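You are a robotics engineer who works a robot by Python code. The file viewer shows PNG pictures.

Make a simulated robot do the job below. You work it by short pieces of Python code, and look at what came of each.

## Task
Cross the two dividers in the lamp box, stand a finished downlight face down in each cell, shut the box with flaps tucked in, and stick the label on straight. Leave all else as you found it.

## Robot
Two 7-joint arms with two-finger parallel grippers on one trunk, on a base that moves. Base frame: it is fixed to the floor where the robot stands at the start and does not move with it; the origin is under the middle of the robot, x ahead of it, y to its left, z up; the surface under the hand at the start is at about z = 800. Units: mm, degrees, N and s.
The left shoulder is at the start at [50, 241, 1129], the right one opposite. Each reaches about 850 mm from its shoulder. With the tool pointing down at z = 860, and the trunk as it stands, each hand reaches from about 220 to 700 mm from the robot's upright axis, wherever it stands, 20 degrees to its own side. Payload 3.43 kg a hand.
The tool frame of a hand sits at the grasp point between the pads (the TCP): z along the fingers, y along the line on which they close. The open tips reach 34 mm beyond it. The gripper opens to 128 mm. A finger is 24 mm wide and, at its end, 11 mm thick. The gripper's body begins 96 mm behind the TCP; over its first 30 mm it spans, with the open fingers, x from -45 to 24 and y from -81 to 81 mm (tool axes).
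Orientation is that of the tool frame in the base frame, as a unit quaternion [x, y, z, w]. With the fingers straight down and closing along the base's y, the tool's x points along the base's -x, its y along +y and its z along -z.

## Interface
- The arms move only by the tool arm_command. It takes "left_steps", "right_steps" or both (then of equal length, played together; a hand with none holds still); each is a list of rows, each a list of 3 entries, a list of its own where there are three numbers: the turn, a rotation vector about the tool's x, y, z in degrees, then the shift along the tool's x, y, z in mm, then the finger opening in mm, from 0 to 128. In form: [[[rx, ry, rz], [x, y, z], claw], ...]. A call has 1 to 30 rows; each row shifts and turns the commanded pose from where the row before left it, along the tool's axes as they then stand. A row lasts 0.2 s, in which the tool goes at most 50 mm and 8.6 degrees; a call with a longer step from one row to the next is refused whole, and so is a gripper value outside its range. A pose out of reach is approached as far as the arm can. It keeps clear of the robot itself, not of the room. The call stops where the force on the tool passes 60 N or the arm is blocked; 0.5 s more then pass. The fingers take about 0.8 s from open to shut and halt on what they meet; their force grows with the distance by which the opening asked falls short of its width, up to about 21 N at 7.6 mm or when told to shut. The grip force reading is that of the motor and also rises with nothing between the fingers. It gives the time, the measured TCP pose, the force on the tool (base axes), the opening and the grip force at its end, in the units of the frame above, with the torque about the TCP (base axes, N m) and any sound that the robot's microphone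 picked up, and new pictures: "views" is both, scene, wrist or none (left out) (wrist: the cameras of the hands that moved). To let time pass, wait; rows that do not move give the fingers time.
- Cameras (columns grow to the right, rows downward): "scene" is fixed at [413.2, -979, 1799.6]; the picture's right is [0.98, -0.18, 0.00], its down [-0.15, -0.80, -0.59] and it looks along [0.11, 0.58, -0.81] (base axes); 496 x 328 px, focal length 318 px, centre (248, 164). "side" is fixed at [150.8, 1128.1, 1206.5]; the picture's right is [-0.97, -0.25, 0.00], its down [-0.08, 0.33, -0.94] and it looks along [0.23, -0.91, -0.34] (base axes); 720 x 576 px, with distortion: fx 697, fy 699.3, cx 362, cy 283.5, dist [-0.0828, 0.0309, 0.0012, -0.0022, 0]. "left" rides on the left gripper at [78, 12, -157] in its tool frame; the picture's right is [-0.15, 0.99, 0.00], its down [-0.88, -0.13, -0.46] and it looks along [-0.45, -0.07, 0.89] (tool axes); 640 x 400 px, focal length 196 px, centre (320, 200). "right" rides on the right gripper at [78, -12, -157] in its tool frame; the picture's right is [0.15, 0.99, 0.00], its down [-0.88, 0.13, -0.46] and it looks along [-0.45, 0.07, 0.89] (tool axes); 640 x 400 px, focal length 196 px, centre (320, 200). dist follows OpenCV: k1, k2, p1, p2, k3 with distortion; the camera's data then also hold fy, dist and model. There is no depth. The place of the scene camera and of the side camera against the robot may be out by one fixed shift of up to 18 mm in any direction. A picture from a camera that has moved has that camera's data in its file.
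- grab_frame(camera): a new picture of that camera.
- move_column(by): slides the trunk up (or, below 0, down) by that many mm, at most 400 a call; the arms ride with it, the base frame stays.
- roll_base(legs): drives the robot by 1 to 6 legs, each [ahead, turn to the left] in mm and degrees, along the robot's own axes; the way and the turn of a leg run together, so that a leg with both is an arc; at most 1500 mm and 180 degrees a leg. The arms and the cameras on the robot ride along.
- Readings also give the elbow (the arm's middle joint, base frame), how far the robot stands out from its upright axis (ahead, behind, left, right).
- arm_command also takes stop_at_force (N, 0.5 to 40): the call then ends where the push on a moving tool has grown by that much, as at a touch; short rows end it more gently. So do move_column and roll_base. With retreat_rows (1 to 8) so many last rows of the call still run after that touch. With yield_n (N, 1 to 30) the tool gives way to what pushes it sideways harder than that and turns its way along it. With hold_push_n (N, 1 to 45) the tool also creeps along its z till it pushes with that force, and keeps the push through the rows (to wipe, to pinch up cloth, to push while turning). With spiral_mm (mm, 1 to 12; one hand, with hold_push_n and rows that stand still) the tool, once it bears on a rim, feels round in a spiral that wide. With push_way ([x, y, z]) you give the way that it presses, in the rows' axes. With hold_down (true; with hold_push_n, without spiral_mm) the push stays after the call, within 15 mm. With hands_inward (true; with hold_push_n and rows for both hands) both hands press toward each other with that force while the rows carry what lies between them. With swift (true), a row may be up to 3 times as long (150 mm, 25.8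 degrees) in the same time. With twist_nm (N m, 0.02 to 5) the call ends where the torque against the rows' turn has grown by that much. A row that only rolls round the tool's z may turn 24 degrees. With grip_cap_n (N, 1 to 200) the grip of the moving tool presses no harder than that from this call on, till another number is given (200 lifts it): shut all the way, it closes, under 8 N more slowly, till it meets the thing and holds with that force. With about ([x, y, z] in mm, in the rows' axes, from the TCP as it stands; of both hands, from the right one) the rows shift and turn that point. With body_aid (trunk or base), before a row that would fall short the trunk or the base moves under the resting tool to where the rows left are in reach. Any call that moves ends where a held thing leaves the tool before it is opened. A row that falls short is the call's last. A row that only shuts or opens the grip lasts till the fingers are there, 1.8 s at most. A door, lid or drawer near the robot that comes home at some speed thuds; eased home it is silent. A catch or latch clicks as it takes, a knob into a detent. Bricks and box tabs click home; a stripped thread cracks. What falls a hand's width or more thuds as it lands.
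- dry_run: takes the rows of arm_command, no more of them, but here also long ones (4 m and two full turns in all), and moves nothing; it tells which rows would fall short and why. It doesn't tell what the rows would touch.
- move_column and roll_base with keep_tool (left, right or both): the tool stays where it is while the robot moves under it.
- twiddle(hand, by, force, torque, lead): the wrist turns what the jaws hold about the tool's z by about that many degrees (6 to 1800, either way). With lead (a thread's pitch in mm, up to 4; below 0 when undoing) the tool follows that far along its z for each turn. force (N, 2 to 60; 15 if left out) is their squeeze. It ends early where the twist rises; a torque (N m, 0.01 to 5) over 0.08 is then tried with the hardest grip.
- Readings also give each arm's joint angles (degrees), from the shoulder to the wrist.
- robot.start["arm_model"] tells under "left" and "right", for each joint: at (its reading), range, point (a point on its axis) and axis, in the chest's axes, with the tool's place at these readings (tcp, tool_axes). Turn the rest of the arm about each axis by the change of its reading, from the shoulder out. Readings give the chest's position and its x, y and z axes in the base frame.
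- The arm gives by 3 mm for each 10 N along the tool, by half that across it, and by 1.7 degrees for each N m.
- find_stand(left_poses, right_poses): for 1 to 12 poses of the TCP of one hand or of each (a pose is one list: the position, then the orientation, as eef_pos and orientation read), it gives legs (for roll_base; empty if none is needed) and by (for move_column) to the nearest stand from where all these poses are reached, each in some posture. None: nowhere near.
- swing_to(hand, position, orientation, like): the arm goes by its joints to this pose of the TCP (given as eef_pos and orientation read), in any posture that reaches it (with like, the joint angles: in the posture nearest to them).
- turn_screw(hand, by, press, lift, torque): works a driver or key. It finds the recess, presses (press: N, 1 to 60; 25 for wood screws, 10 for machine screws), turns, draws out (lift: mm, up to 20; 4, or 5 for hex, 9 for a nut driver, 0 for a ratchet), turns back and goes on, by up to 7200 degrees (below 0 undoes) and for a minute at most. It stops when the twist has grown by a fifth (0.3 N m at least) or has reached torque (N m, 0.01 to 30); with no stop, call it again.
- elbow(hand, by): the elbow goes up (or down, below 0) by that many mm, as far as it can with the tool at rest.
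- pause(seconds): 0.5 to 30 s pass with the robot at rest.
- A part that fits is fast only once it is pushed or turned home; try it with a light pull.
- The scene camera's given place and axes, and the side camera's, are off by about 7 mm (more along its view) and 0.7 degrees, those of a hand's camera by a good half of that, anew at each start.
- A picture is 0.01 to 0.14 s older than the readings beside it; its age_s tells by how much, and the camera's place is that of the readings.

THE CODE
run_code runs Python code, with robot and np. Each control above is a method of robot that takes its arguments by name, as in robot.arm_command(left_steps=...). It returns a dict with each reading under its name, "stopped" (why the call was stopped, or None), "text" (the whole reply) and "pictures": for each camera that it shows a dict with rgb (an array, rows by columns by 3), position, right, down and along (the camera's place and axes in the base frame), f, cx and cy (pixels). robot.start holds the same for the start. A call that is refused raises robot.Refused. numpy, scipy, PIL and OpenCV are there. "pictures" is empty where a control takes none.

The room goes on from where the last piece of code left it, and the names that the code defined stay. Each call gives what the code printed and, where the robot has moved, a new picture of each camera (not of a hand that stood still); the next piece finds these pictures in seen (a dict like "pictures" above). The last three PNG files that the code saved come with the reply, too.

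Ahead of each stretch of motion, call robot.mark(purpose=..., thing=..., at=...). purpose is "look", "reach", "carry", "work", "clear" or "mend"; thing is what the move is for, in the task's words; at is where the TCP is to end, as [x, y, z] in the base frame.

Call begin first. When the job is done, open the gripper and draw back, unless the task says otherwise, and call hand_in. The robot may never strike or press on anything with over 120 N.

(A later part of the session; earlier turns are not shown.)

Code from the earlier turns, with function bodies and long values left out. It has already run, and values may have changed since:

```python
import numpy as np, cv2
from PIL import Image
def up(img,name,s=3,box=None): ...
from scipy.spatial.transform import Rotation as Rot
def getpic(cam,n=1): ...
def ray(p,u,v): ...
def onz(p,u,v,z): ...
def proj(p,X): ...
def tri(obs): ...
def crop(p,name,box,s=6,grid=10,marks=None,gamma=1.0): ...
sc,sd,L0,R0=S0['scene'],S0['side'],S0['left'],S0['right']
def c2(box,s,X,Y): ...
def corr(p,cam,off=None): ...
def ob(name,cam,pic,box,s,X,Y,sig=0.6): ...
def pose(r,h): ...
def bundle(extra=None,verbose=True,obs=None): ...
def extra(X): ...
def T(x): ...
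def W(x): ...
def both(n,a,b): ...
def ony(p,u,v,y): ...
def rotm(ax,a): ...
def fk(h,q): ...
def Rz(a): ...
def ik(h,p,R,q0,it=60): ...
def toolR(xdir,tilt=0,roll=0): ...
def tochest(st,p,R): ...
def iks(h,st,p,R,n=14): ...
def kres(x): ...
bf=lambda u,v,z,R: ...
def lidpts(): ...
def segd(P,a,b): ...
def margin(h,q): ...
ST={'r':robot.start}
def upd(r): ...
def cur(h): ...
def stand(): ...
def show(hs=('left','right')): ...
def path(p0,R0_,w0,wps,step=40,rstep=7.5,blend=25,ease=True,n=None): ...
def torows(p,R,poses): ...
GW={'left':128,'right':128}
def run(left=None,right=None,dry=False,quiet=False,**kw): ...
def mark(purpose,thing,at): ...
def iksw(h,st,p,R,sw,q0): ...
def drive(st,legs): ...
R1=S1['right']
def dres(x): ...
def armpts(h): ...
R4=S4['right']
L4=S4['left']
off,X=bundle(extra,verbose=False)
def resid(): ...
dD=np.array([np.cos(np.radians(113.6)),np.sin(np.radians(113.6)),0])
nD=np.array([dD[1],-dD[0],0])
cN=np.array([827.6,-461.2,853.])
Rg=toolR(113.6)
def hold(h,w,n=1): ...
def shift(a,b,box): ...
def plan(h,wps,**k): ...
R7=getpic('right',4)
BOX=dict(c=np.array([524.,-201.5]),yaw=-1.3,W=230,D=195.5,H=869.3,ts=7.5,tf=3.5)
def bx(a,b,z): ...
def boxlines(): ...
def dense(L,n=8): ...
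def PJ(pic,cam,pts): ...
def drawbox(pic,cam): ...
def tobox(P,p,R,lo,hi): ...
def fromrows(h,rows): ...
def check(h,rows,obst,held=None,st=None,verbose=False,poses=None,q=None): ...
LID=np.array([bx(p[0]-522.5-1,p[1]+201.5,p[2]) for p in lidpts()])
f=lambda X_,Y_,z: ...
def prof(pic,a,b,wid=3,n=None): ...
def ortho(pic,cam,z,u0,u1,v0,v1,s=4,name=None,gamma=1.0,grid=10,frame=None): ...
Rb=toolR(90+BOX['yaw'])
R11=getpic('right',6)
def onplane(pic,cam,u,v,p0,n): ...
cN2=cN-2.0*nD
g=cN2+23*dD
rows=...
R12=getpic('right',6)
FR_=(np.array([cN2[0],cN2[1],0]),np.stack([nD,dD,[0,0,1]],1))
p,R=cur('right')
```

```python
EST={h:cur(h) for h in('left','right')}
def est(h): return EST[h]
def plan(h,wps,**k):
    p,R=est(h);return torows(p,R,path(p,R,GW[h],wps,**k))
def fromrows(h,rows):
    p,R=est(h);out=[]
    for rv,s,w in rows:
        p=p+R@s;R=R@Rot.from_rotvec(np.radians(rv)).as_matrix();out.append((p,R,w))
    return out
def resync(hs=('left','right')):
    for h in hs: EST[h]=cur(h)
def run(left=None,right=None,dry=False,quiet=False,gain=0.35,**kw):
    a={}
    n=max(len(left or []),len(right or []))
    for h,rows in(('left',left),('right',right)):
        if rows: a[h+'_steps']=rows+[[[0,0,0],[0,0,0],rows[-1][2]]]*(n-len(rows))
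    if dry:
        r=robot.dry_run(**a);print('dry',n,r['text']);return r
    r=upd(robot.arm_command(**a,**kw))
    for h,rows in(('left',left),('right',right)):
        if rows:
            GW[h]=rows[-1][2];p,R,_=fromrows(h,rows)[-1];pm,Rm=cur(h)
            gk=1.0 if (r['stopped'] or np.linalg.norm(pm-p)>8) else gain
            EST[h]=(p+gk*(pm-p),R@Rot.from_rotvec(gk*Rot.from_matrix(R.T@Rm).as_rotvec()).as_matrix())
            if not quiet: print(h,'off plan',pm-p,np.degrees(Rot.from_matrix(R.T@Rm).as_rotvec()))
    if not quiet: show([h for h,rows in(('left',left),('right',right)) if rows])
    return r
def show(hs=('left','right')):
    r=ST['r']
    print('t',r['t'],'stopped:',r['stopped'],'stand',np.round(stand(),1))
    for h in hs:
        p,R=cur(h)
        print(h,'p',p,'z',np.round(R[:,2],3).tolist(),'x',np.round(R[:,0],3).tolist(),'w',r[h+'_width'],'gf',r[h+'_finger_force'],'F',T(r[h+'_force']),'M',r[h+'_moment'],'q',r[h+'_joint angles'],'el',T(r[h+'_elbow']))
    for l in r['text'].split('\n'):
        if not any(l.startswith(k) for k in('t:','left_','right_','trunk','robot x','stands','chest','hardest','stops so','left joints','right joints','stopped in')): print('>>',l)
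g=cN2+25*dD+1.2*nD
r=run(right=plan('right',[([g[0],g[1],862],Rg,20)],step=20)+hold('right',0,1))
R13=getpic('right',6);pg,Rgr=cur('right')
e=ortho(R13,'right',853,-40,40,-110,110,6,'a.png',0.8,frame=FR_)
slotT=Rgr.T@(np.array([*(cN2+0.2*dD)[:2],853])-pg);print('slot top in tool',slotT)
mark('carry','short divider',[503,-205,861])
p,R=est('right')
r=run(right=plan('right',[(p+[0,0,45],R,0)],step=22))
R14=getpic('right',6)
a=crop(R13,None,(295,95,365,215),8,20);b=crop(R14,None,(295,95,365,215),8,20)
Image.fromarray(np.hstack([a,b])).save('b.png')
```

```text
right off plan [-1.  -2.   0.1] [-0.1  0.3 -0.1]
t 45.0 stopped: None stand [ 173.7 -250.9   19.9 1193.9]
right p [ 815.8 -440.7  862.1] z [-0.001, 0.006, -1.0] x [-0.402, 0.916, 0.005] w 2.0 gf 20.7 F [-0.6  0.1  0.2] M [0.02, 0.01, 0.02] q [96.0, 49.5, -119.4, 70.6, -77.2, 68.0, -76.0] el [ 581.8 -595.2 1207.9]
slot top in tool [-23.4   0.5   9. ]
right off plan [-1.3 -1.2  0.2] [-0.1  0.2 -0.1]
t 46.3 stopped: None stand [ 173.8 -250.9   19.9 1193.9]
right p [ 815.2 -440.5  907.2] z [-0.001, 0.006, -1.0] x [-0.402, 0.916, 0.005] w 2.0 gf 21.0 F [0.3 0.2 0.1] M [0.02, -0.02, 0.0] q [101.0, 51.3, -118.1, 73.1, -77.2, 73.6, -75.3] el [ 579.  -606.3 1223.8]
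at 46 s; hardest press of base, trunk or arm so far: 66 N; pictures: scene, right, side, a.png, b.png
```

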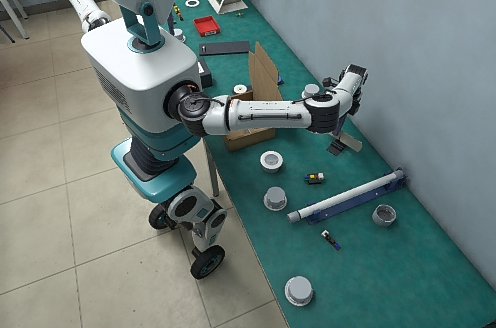

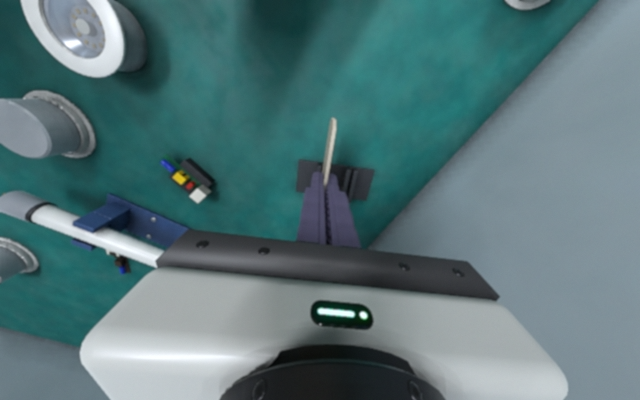

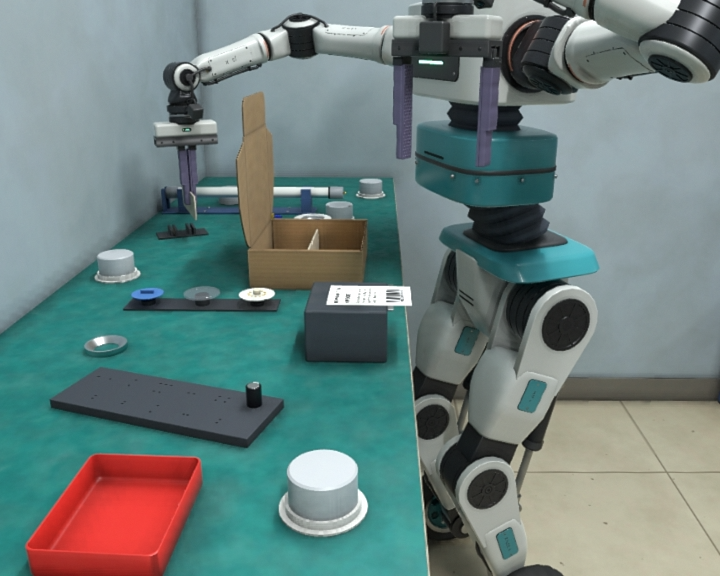

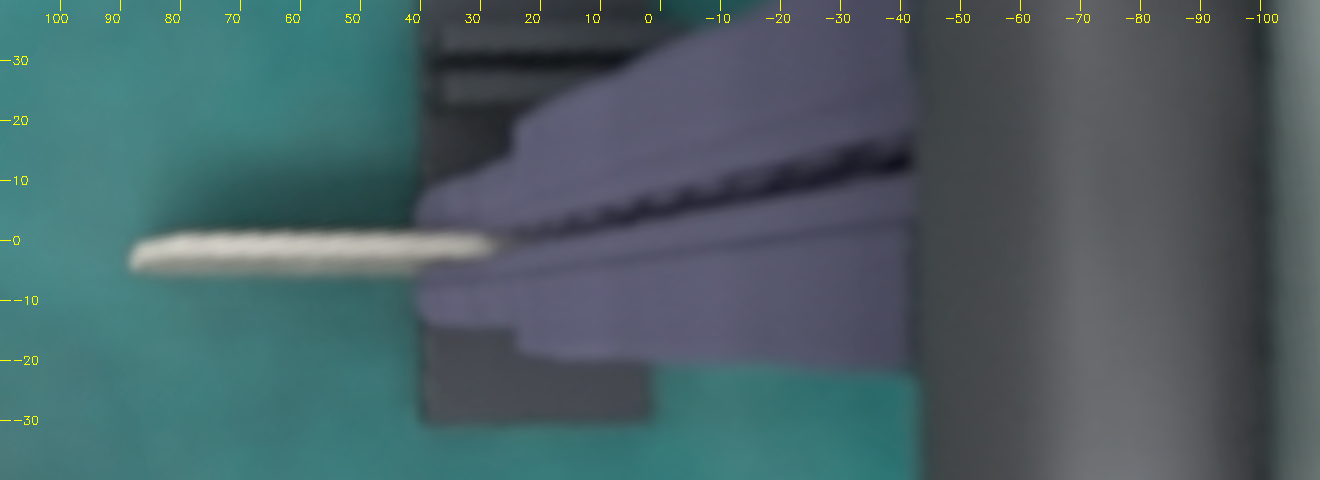

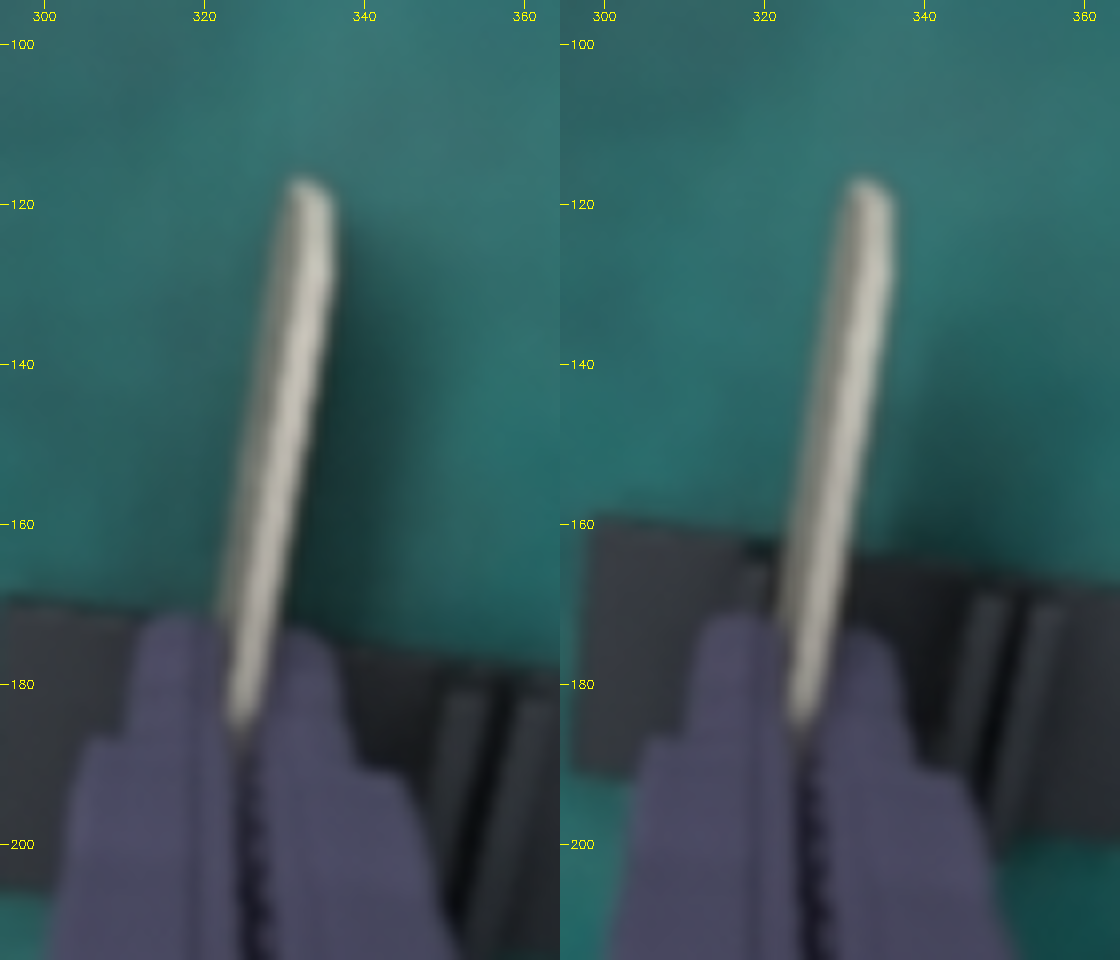

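```python
Rs=toolR(180+BOX['yaw']-0.2)
slot1=np.array([527.3,-205.0,852.5])
ps=slot1+Rs[:,0]*25.8;ps[2]=936
rows=plan('right',[([690,-495,940],toolR(120),0),([590,-465,945],toolR(128),0),([530,-385,945],toolR(138),0),([497,-300,945],toolR(158),0),([490,-235,942],Rs,0),(ps+[-4,0,0],Rs,0)],step=42)
check('right',rows,LID,held=([-116,-2,8],[65,2,60]),verbose=True);d=run(right=rows,dry=True)
```

```text
0 [ 799. -447.  912.] [ 103.   54. -119.   78.  -79.   74.  -74.] [ 566. -622. 1228.]
1 [ 764. -463.  921.] [ 107.   61. -120.   89.  -81.   75.  -72.] [ 543. -654. 1231.]
2 [ 729. -478.  930.] [ 110.   68. -121.   99.  -84.   77.  -70.] [ 518. -682. 1230.]
3 [ 694. -490.  938.] [ 114.   75. -121.  108.  -87.   80.  -69.] [ 491. -706. 1223.]
4 [ 657. -485.  942.] [ 115.   79. -121.  116.  -89.   82.  -67.] [ 473. -720. 1217.]
5 [ 620. -474.  944.] [ 116.   82. -121.  125.  -90.   84.  -64.] [ 461. -727. 1211.]
6 [ 587. -457.  945.] [ 117.   82. -121.  132.  -91.   84.  -60.] [ 460. -728. 1211.]
7 [ 562. -428.  945.] [ 116.   77. -121.  137.  -90.   82.  -55.] [ 480. -714. 1222.]
8 [ 539. -396.  945.] [ 115.   70. -120.  140.  -90.   79.  -49.] [ 508. -690. 1236.]
9 [ 523. -366.  945.] [ 114.   62. -119.  141.  -89.   77.  -46.] [ 536. -659. 1250.]
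10 [ 511. -336.  945.] [ 112.   54. -117.  141.  -88.   75.  -46.] [ 560. -622. 1260.]
11 [ 500. -307.  945.] [ 111.   46. -115.  139.  -87.   73.  -47.] [ 578. -585. 1268.]
12 [ 495. -283.  944.] [ 110.   40. -113.  137.  -87.   72.  -50.] [ 589. -554. 1271.]
13 [ 493. -261.  943.] [ 109.   35. -112.  134.  -86.   72.  -55.] [ 596. -528. 1272.]
14 [ 492. -237.  942.] [ 108.   30. -111.  130.  -86.   72.  -61.] [ 601. -501. 1271.]
15 [ 495. -216.  938.] [ 106.   26. -110.  126.  -85.   71.  -62.] [ 604. -479. 1268.]
16 [ 498. -204.  936.] [ 106.   24. -110.  124.  -85.   71.  -62.] [ 605. -469. 1266.]
{'upper': (177, 16), 'elbow': (160, 16), 'fore': (71, 16), 'wrist': (64, 7), 'body': (7, 8), 'back': (44, 9), 'cam': (54, 4), 'fing': (64, 8), 'ikerr': (0, 16), 'jm': (3, 9), 'held': (8, 16)}
dry 17 every row is in reach
at 46 s; hardest press of base, trunk or arm so far: 66 N; pictures: scene, side
```

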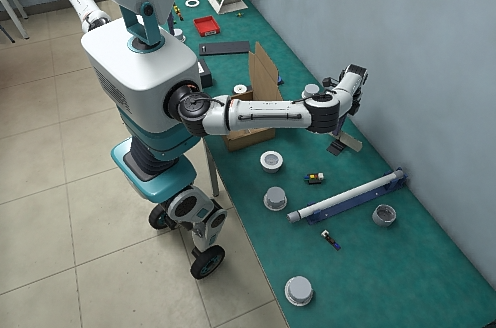

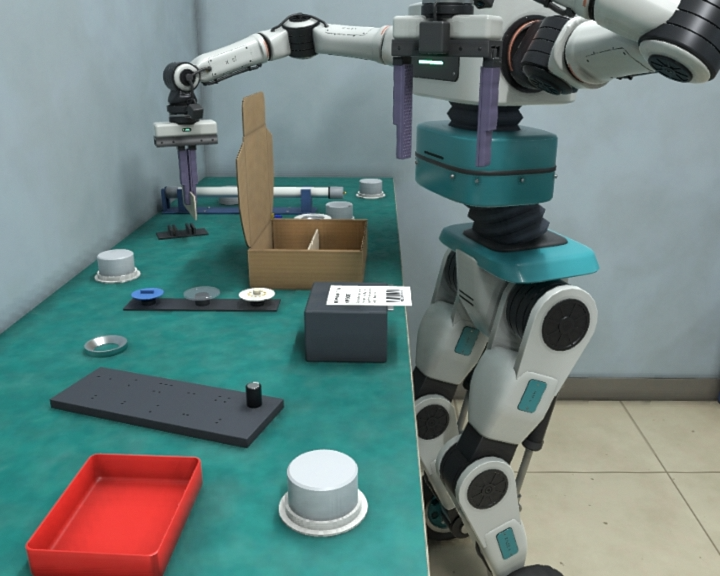

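```python
rows=plan('right',[([690,-495,940],toolR(120),0),([588,-468,948],toolR(126),0),([528,-388,950],toolR(138),0),([497,-300,945],toolR(158),0),([490,-235,942],Rs,0),(ps+[-2.5,0,-6],Rs,0)],step=42)
check('right',rows,LID,held=([-116,-2,8],[65,2,60]));d=run(right=rows,dry=True)
assert 'every row' in d['text']
r=run(right=rows)
R15=getpic('right',6);s15=getpic('side',8)
ortho(R15,'right',852.5,400,600,-320,-90,5,'a.png',0.8)
p,R=cur('right')
crop(s15,'b.png',(245,190,380,260),10,10,marks=[PJ(s15,'side',p+R@[-25,0,34]),PJ(s15,'side',p+R@[-25,0,59]),PJ(s15,'side',slot1),PJ(s15,'side',[slot1+[2,92,0],slot1-[2,92,0]])])
```

```text
{'upper': (175, 16), 'elbow': (158, 16), 'fore': (67, 16), 'wrist': (68, 10), 'body': (11, 8), 'back': (47, 9), 'cam': (55, 4), 'fing': (68, 8), 'ikerr': (0, 16), 'jm': (2, 9), 'held': (6, 16)}
dry 17 every row is in reach
right off plan [-1.3 -1.6  0.4] [ 0.3 -0.2  0.2]
t 50.1 stopped: None stand [ 174.6 -250.    19.9 1196.2]
right p [ 497.7 -205.9  930.4] z [0.003, -0.004, -1.0] x [-1.0, 0.029, -0.004] w 2.0 gf 21.2 F [-0.1 -0.5 -0.3] M [0.03, 0.01, 0.01] q [104.6, 24.6, -110.2, 124.3, -86.6, 71.3, -61.6] el [ 609.6 -466.9 1260.6]
at 50 s; hardest press of base, trunk or arm so far: 66 N; pictures: scene, right, side, a.png, b.png
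```

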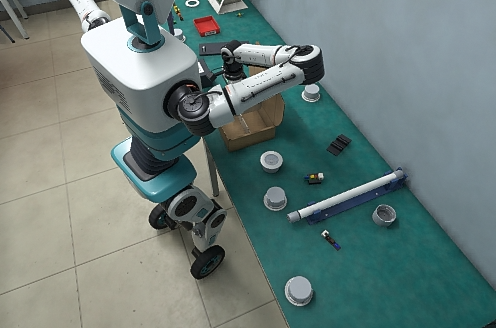

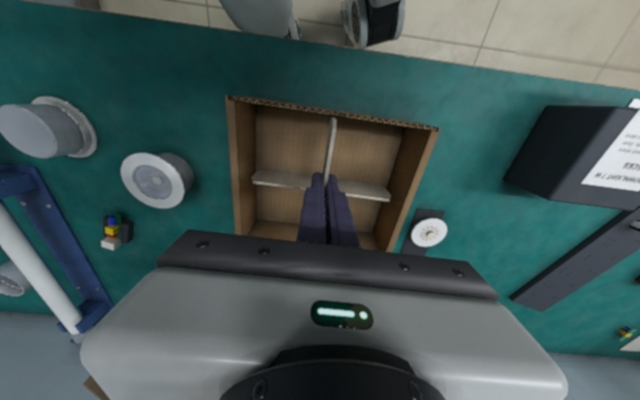

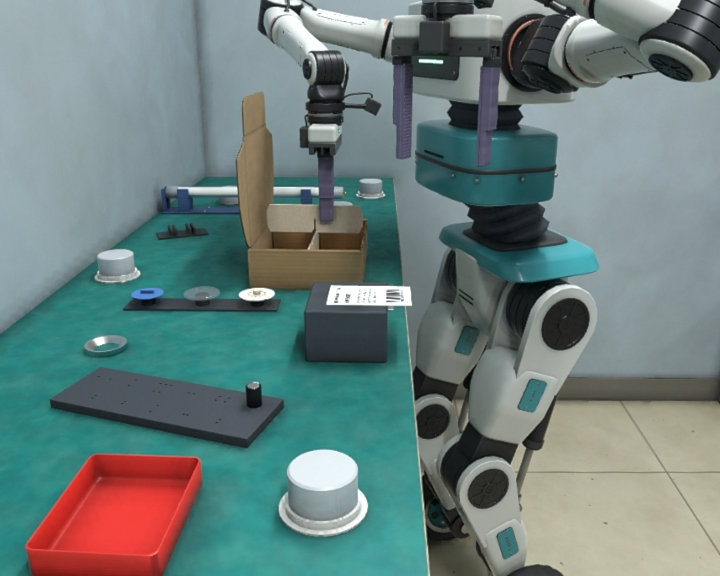

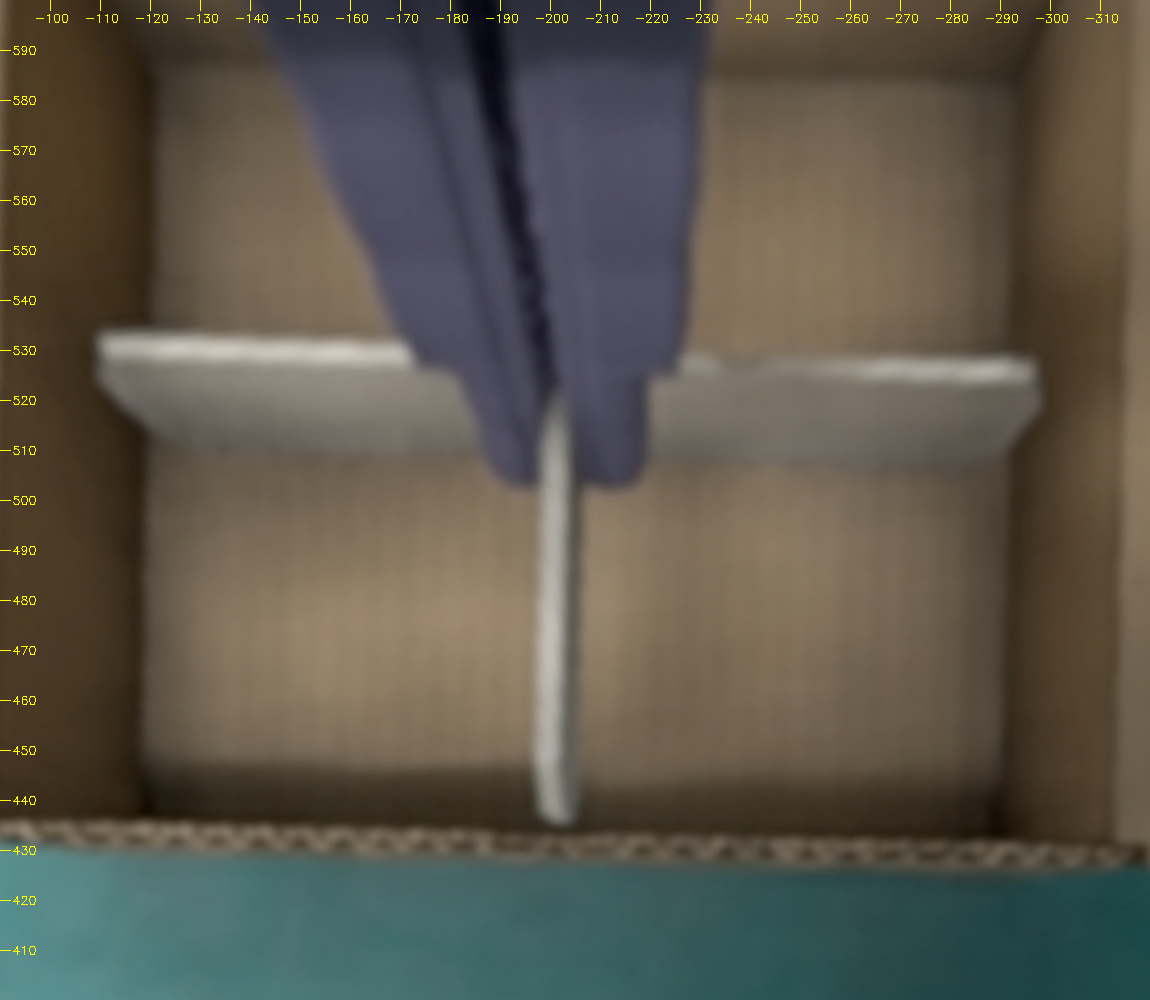

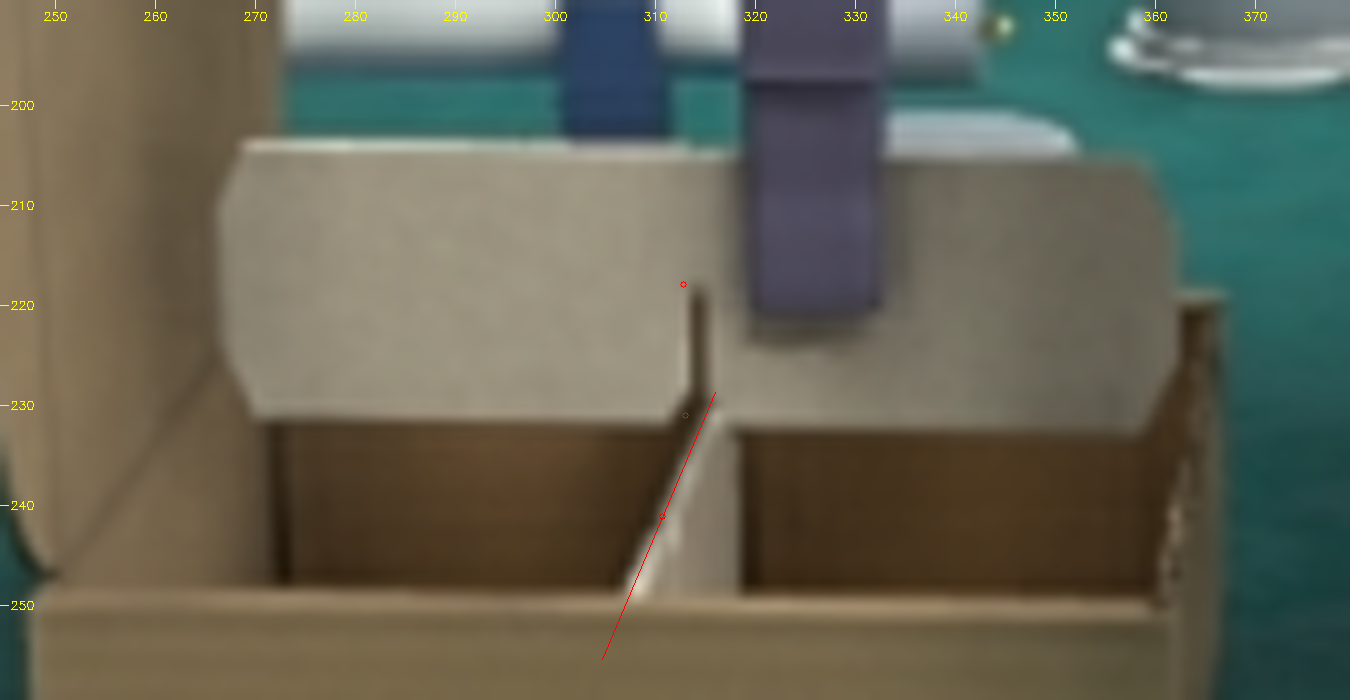

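```python
def edge_center(pic,cam,z,line_u=None,line_v=None): pass
def held_offsets(pic,ztool_top=9.0):
    p,R=cur('right');c=corr(pic,'right');g=pic['rgb'].astype(float).sum(2);out=[]
    for y in (135,145,155,165):
        xs=np.arange(320,342);row=g[y,xs];w=np.clip(row-(row.max()-90),0,None);x=(xs*w).sum()/w.sum()
        o,d=ray(c,x,y);o=R.T@(T(o)-p);d=R.T@T(d);out.append((o+d*(ztool_top-o[2])/d[2]))
    return np.array(out)
print(held_offsets(R15))
p,R=est('right');pm,_=cur('right')
t=p+[5.0,3.6,0]
r=run(right=plan('right',[(t+[0,0,-2],R,0),(t+[0,0,-14],R,0)],step=6,blend=2))
R16=getpic('right',6);s16=getpic('side',8)
p,R=cur('right')
TF=(np.array([p[0],p[1],0]),Rz(np.degrees(np.arctan2(-R[1,0],-R[0,0]))))
ortho(R16,'right',852.5,-90,70,-110,110,6,'a.png',0.8,frame=TF)
crop(s16,'b.png',(245,190,380,260),10,10)
```

```text
[[52.7 -0.1  9. ]
 [44.3 -0.2  9. ]
 [35.6  0.2  9. ]
 [26.4 -0.1  9. ]]
right off plan [ 0.9 -1.2 -0.7] [ 0.2 -0.   0.1]
t 51.4 stopped: None stand [ 174.6 -250.    19.9 1196.2]
right p [ 504.4 -202.5  915.4] z [0.001, -0.004, -1.0] x [-1.0, 0.029, -0.002] w 2.0 gf 20.8 F [ 1.1 -0.5 -0.7] M [-0.01, -0.02, 0.01] q [102.7, 23.9, -111.5, 122.3, -88.6, 70.4, -62.3] el [ 609.6 -465.2 1253.1]
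at 51 s; hardest press of base, trunk or arm so far: 66 N; pictures: scene, right, side, a.png, b.png
```

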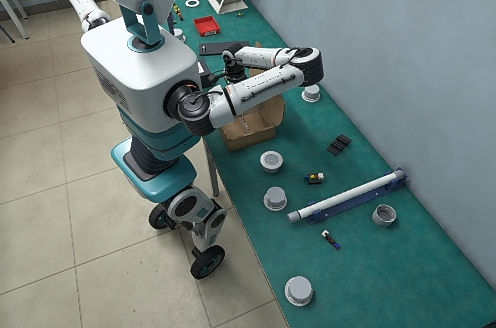

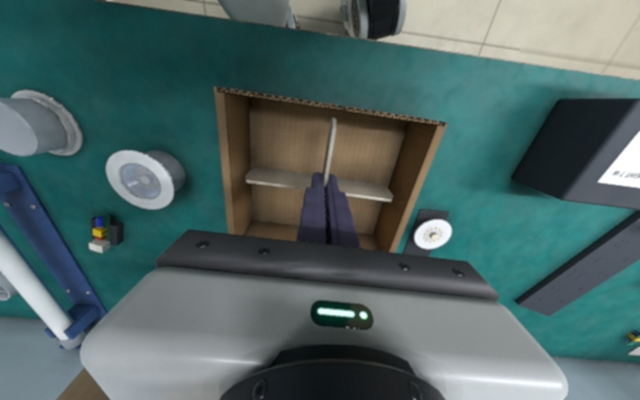

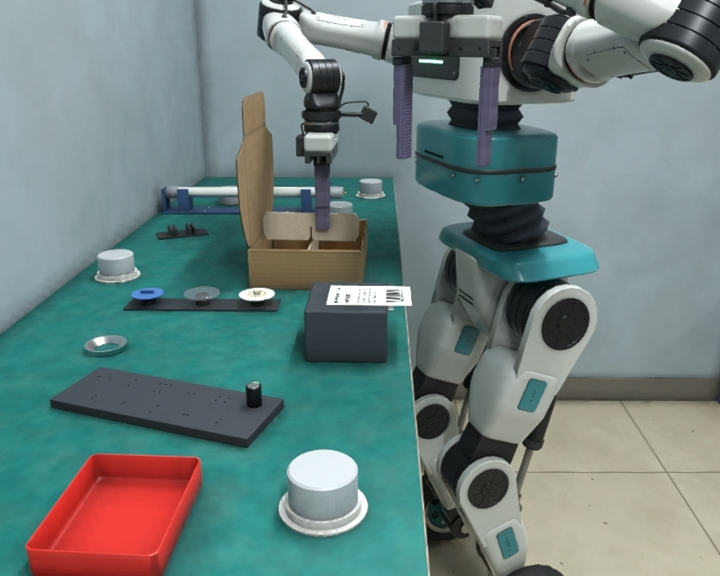

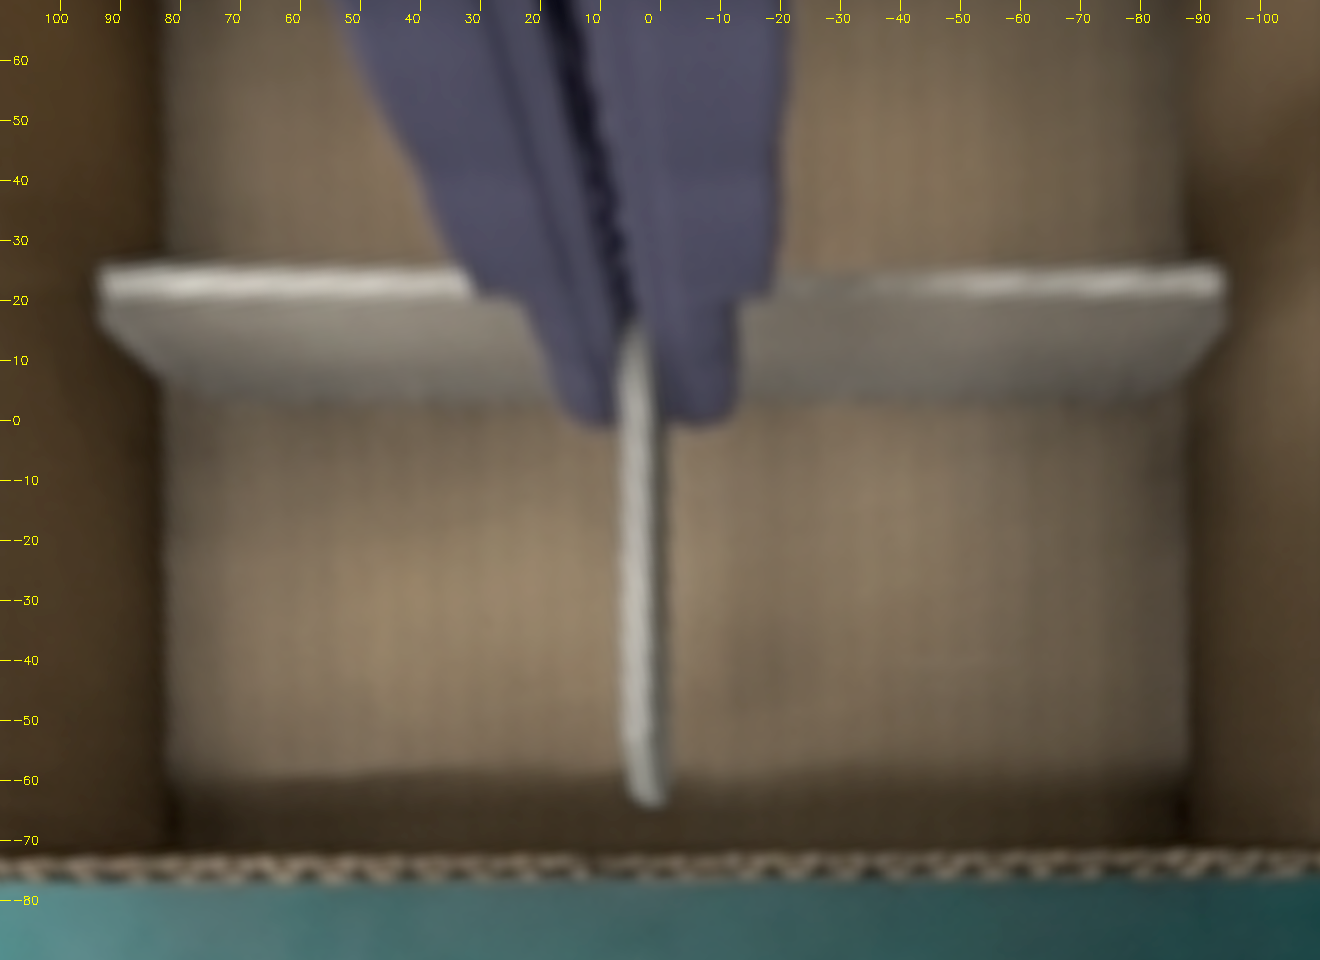

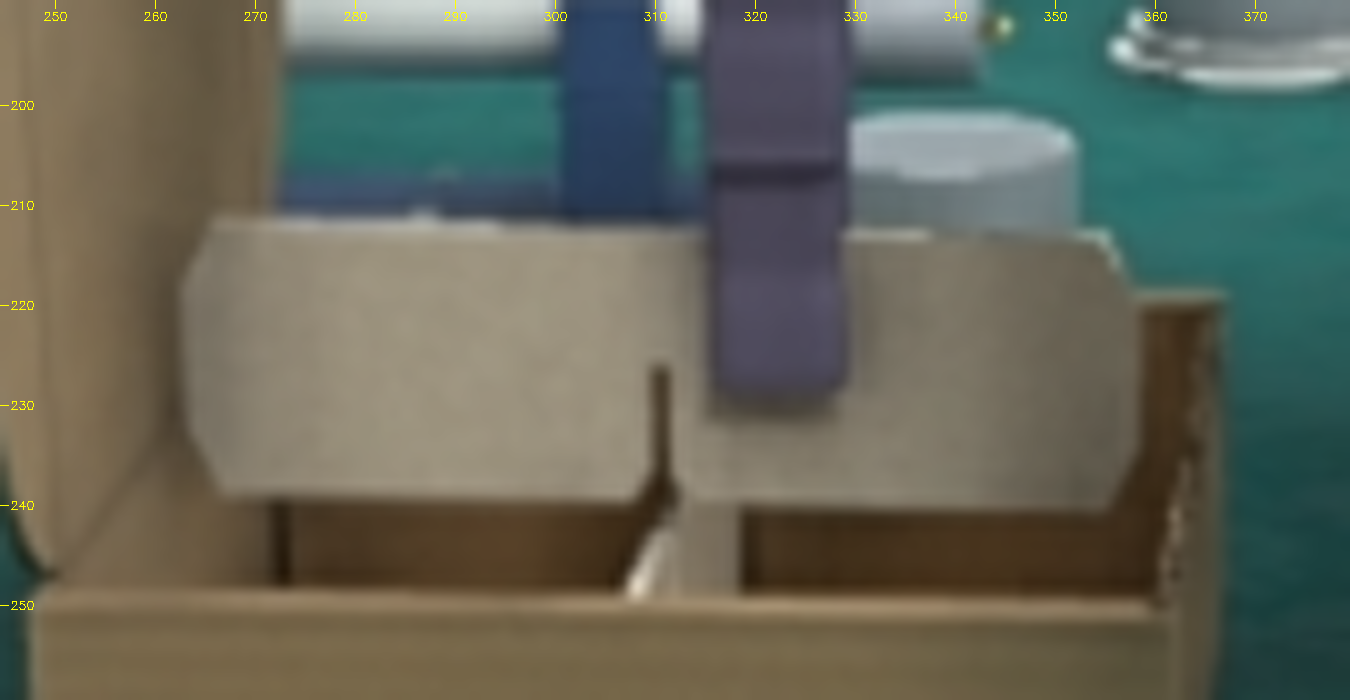

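```python
p,R=est('right')
t=p+[-1.5,-0.5,0]
mark('work','short divider into the long one',[t[0],t[1],861])
r=run(right=plan('right',[(t+[0,0,-2],R,0),([t[0],t[1],857],R,0)],step=4,blend=1,ease=False),stop_at_force=6)
R17=getpic('right',6);s17=getpic('side',8)
crop(R17,'a.png',(180,50,480,250),5,20)
crop(s17,'b.png',(245,190,380,260),10,10)
```

```text
right off plan [ 0.6 -0.7  4.1] [ 0.1 -0.   0.1]
t 55.0 stopped: stopped in row 15 (right hand): the force on the tool changed by as much as was asked; the commanded pose now lies on the row's line, as far along as the tool got stand [ 175.4 -250.8   19.9 1194.8]
right p [ 503.  -202.9  861.1] z [0.001, -0.004, -1.0] x [-1.0, 0.029, -0.002] w 2.0 gf 21.1 F [-0.6  1.2  0.6] M [0.02, 0.01, -0.01] q [97.1, 21.8, -117.0, 120.1, -96.7, 65.9, -60.1] el [ 612.5 -449.3 1224.9]
at 55 s; hardest press of base, trunk or arm so far: 66 N; pictures: scene, right, side, a.png, b.png
```

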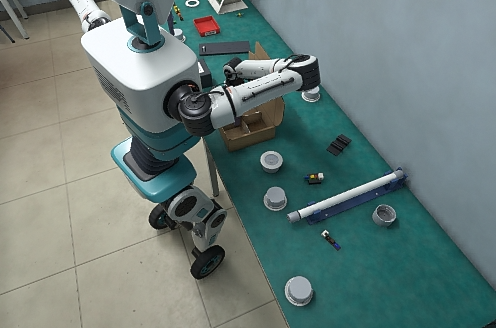

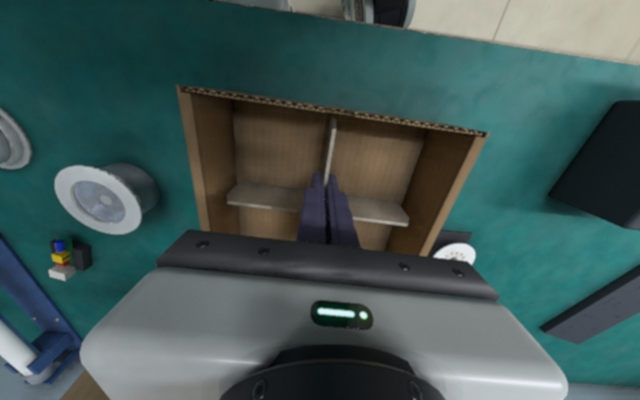

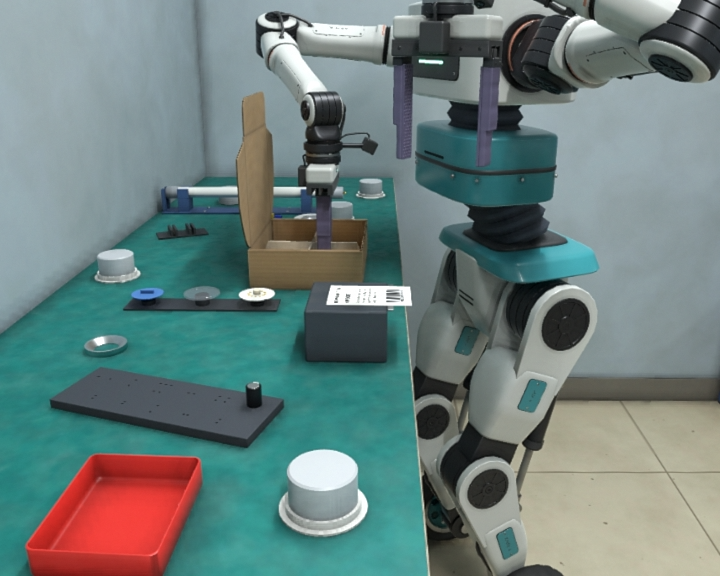

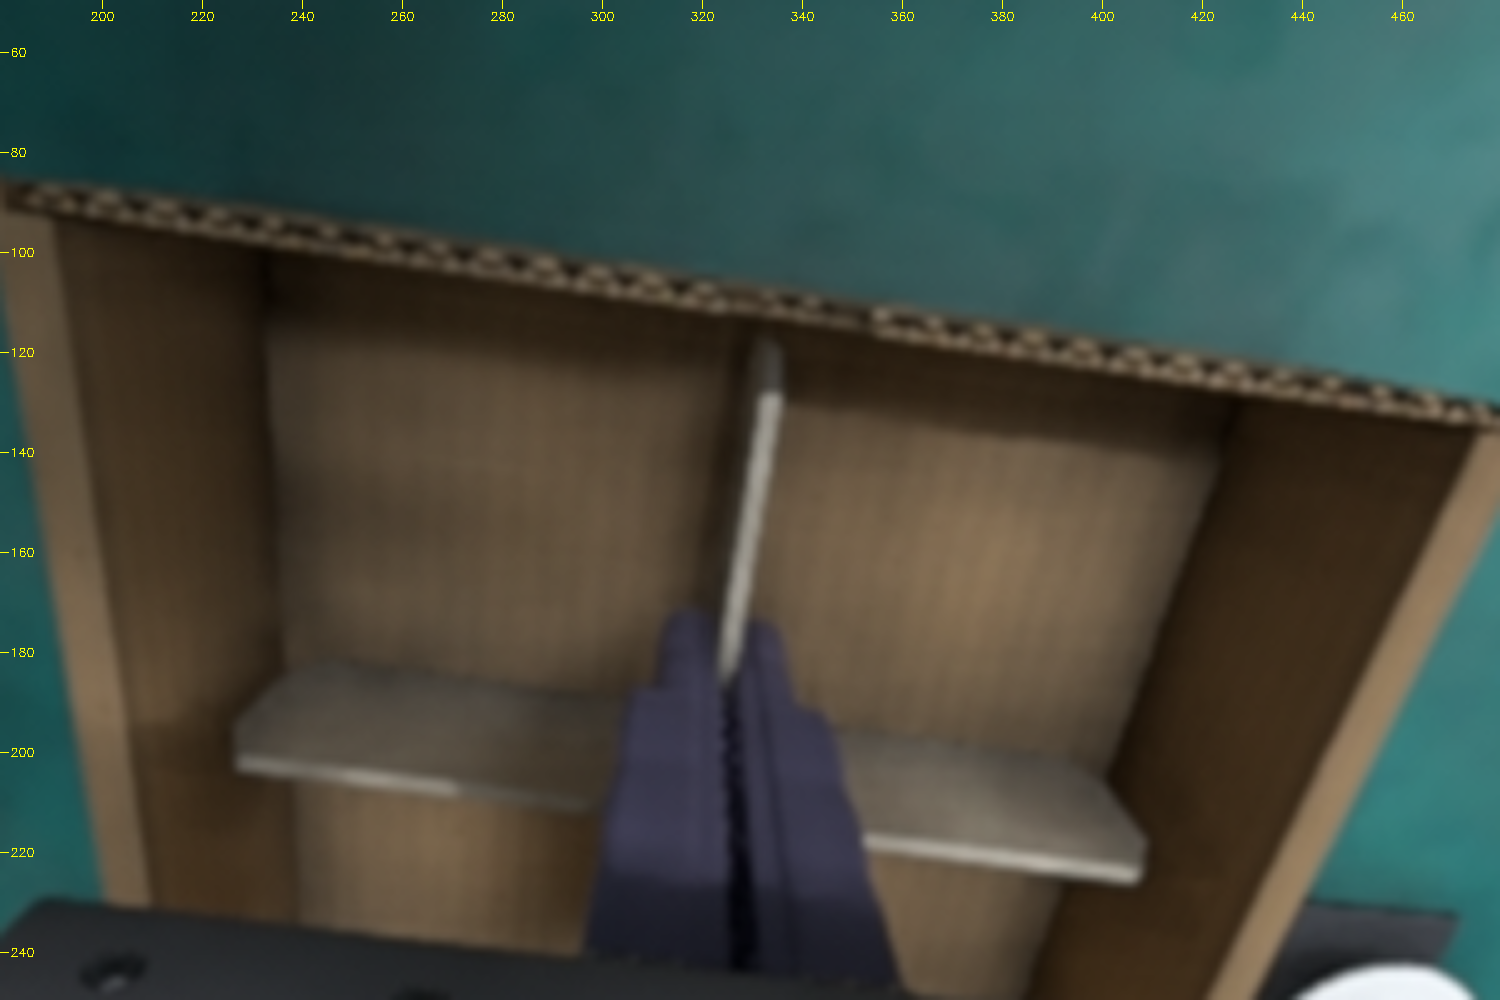

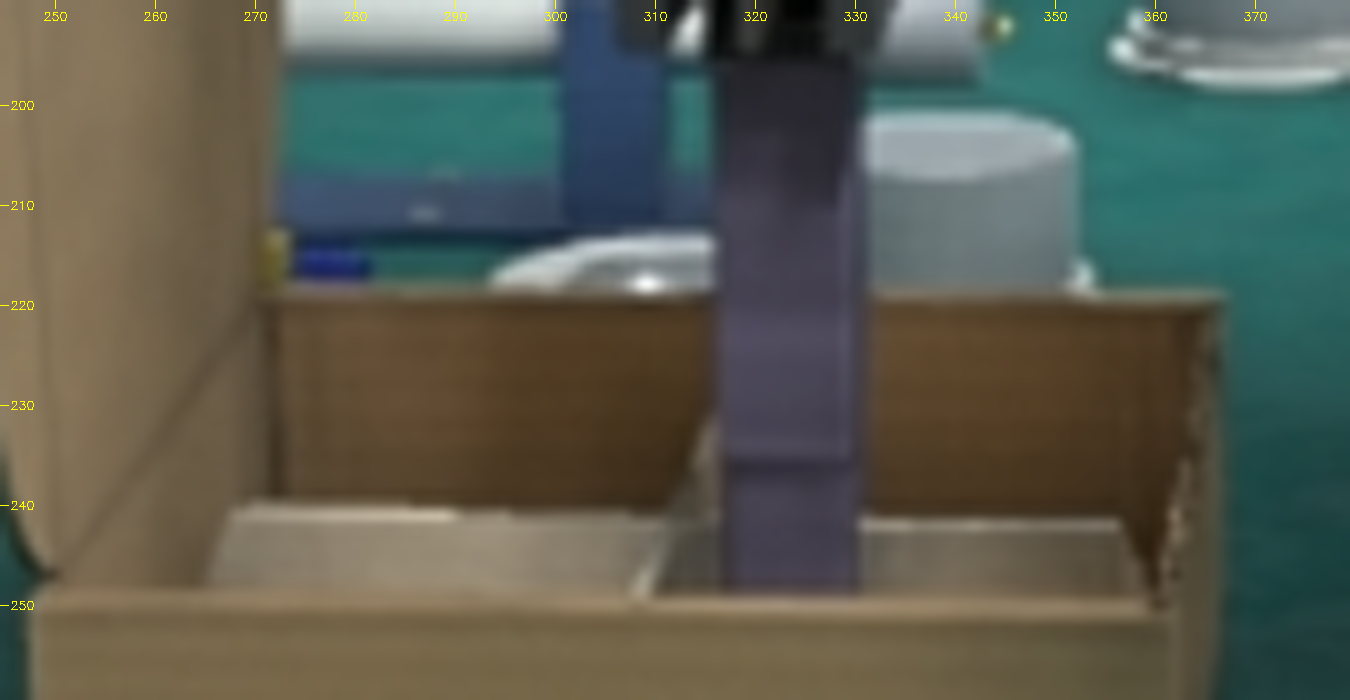

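```python
ortho(R4,'right',839,430,560,-650,-510,5,'a.png',0.8)
d4=T(X['d4t']);d3=T(X['d3t']);d2=T(X['d2t']);d1=T(X['d1t'])
th=np.linspace(0,2*np.pi,60)
def circ(c,r,z): return np.stack([c[0]+r*np.cos(th),c[1]+r*np.sin(th),np.full(60,z)],1)
crop(sd,'b.png',(270,430,390,550),8,20,marks=[PJ(sd,'side',circ(d4,31,838)),PJ(sd,'side',circ(d4,34.5,809)),PJ(sd,'side',circ(d4,41,801))])
# lid plane view (up = z, left = +v)
LF=(np.array([*bx(94.5,0,0)[:2],0]),Rz(BOX['yaw'])@np.array([[0,0,1],[0,1,0],[1,0,0]]))
ortho(L4,'left',0,850,1130,-30,190,4,'c.png',0.8,frame=LF)
def lampgrasp(c,az,tilt,ztip=821,over=3):
    R=toolR(az,tilt);a=np.radians(az);tip=np.array([c[0]-over*np.cos(a),c[1]-over*np.sin(a),ztip]);return tip-34*R[:,2],R
g3,R3=lampgrasp(d3,205,28)
p,R=est('right')
rows=plan('right',[(p+[0,0,12],R,24),(p+[0,0,66],R,40),([505,-300,935],toolR(175),60),([528,-400,935],toolR(172),70),([580,-480,935],toolR(172),80),([690,-495,935],toolR(178,4),90),([810,-420,930],toolR(192,16),90),([850,-290,920],toolR(202,26),90),(g3+[0,0,48],R3,90)],step=42,blend=15)
check('right',rows,LID,verbose=True);d=run(right=rows,dry=True)
```

```text
0 [ 503. -203.  882.] [  99.   22. -115.  121.  -93.   68.  -61.] [ 613. -456. 1235.]
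1 [ 503. -205.  921.] [ 104.   24. -111.  123.  -87.   70.  -62.] [ 609. -467. 1257.]
2 [ 504. -239.  930.] [ 106.   31. -112.  129.  -88.   71.  -62.] [ 604. -505. 1264.]
3 [ 505. -280.  933.] [ 108.   40. -114.  135.  -89.   72.  -63.] [ 593. -551. 1264.]
4 [ 510. -321.  935.] [ 110.   49. -117.  139.  -90.   73.  -67.] [ 574. -601. 1260.]
5 [ 519. -361.  935.] [ 112.   60. -120.  142.  -92.   75.  -74.] [ 545. -650. 1250.]
6 [ 530. -400.  935.] [ 115.   71. -123.  142.  -93.   78.  -83.] [ 507. -693. 1234.]
7 [ 551. -435.  935.] [ 117.   80. -124.  140.  -93.   81.  -94.] [ 472. -721. 1217.]
8 [ 573. -469.  935.] [ 118.   87. -124.  135.  -93.   84. -104.] [ 443. -739. 1201.]
9 [ 608. -484.  935.] [ 118.   86. -124.  129.  -93.   84. -112.] [ 445. -737. 1203.]
10 [ 649. -489.  935.] [ 118.   82. -124.  121.  -93.   81. -118.] [ 461. -728. 1211.]
11 [ 689. -492.  935.] [ 117.   78. -124.  113.  -92.   78. -124.] [ 479. -716. 1221.]
12 [ 724. -474.  934.] [ 115.   72. -124.  108.  -92.   73. -127.] [ 501. -698. 1230.]
13 [ 759. -452.  932.] [ 112.   67. -124.  103.  -93.   68. -131.] [ 523. -678. 1237.]
14 [ 794. -430.  931.] [ 110.   62. -123.   97.  -93.   63. -134.] [ 542. -656. 1240.]
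15 [ 816. -399.  928.] [ 108.   56. -122.   94.  -94.   59. -135.] [ 558. -634. 1241.]
16 [ 828. -360.  925.] [ 106.   51. -121.   92.  -96.   56. -134.] [ 573. -610. 1241.]
17 [ 840. -321.  922.] [ 104.   46. -121.   89.  -98.   52. -132.] [ 586. -584. 1239.]
18 [ 851. -282.  919.] [ 102.   41. -120.   85.  -99.   50. -131.] [ 598. -555. 1235.]
19 [ 858. -242.  912.] [  99.   34. -119.   80.  -99.   49. -131.] [ 608. -520. 1228.]
20 [ 865. -202.  906.] [  97.   27. -118.   73.  -98.   48. -131.] [ 613. -484. 1219.]
21 [ 870. -174.  901.] [  95.   23. -117.   67.  -97.   48. -132.] [ 615. -457. 1211.]
22 [ 872. -162.  899.] [  94.   20. -116.   65.  -96.   48. -133.] [ 615. -445. 1207.]
{'upper': (125, 22), 'elbow': (107, 22), 'fore': (38, 0), 'wrist': (63, 4), 'body': (30, 8), 'back': (42, 6), 'cam': (56, 17), 'fing': (51, 7), 'ikerr': (-3, 6), 'jm': (2, 5)}
dry 23 every row is in reach
at 55 s; hardest press of base, trunk or arm so far: 66 N; pictures: scene, side, a.png, b.png, c.png
```

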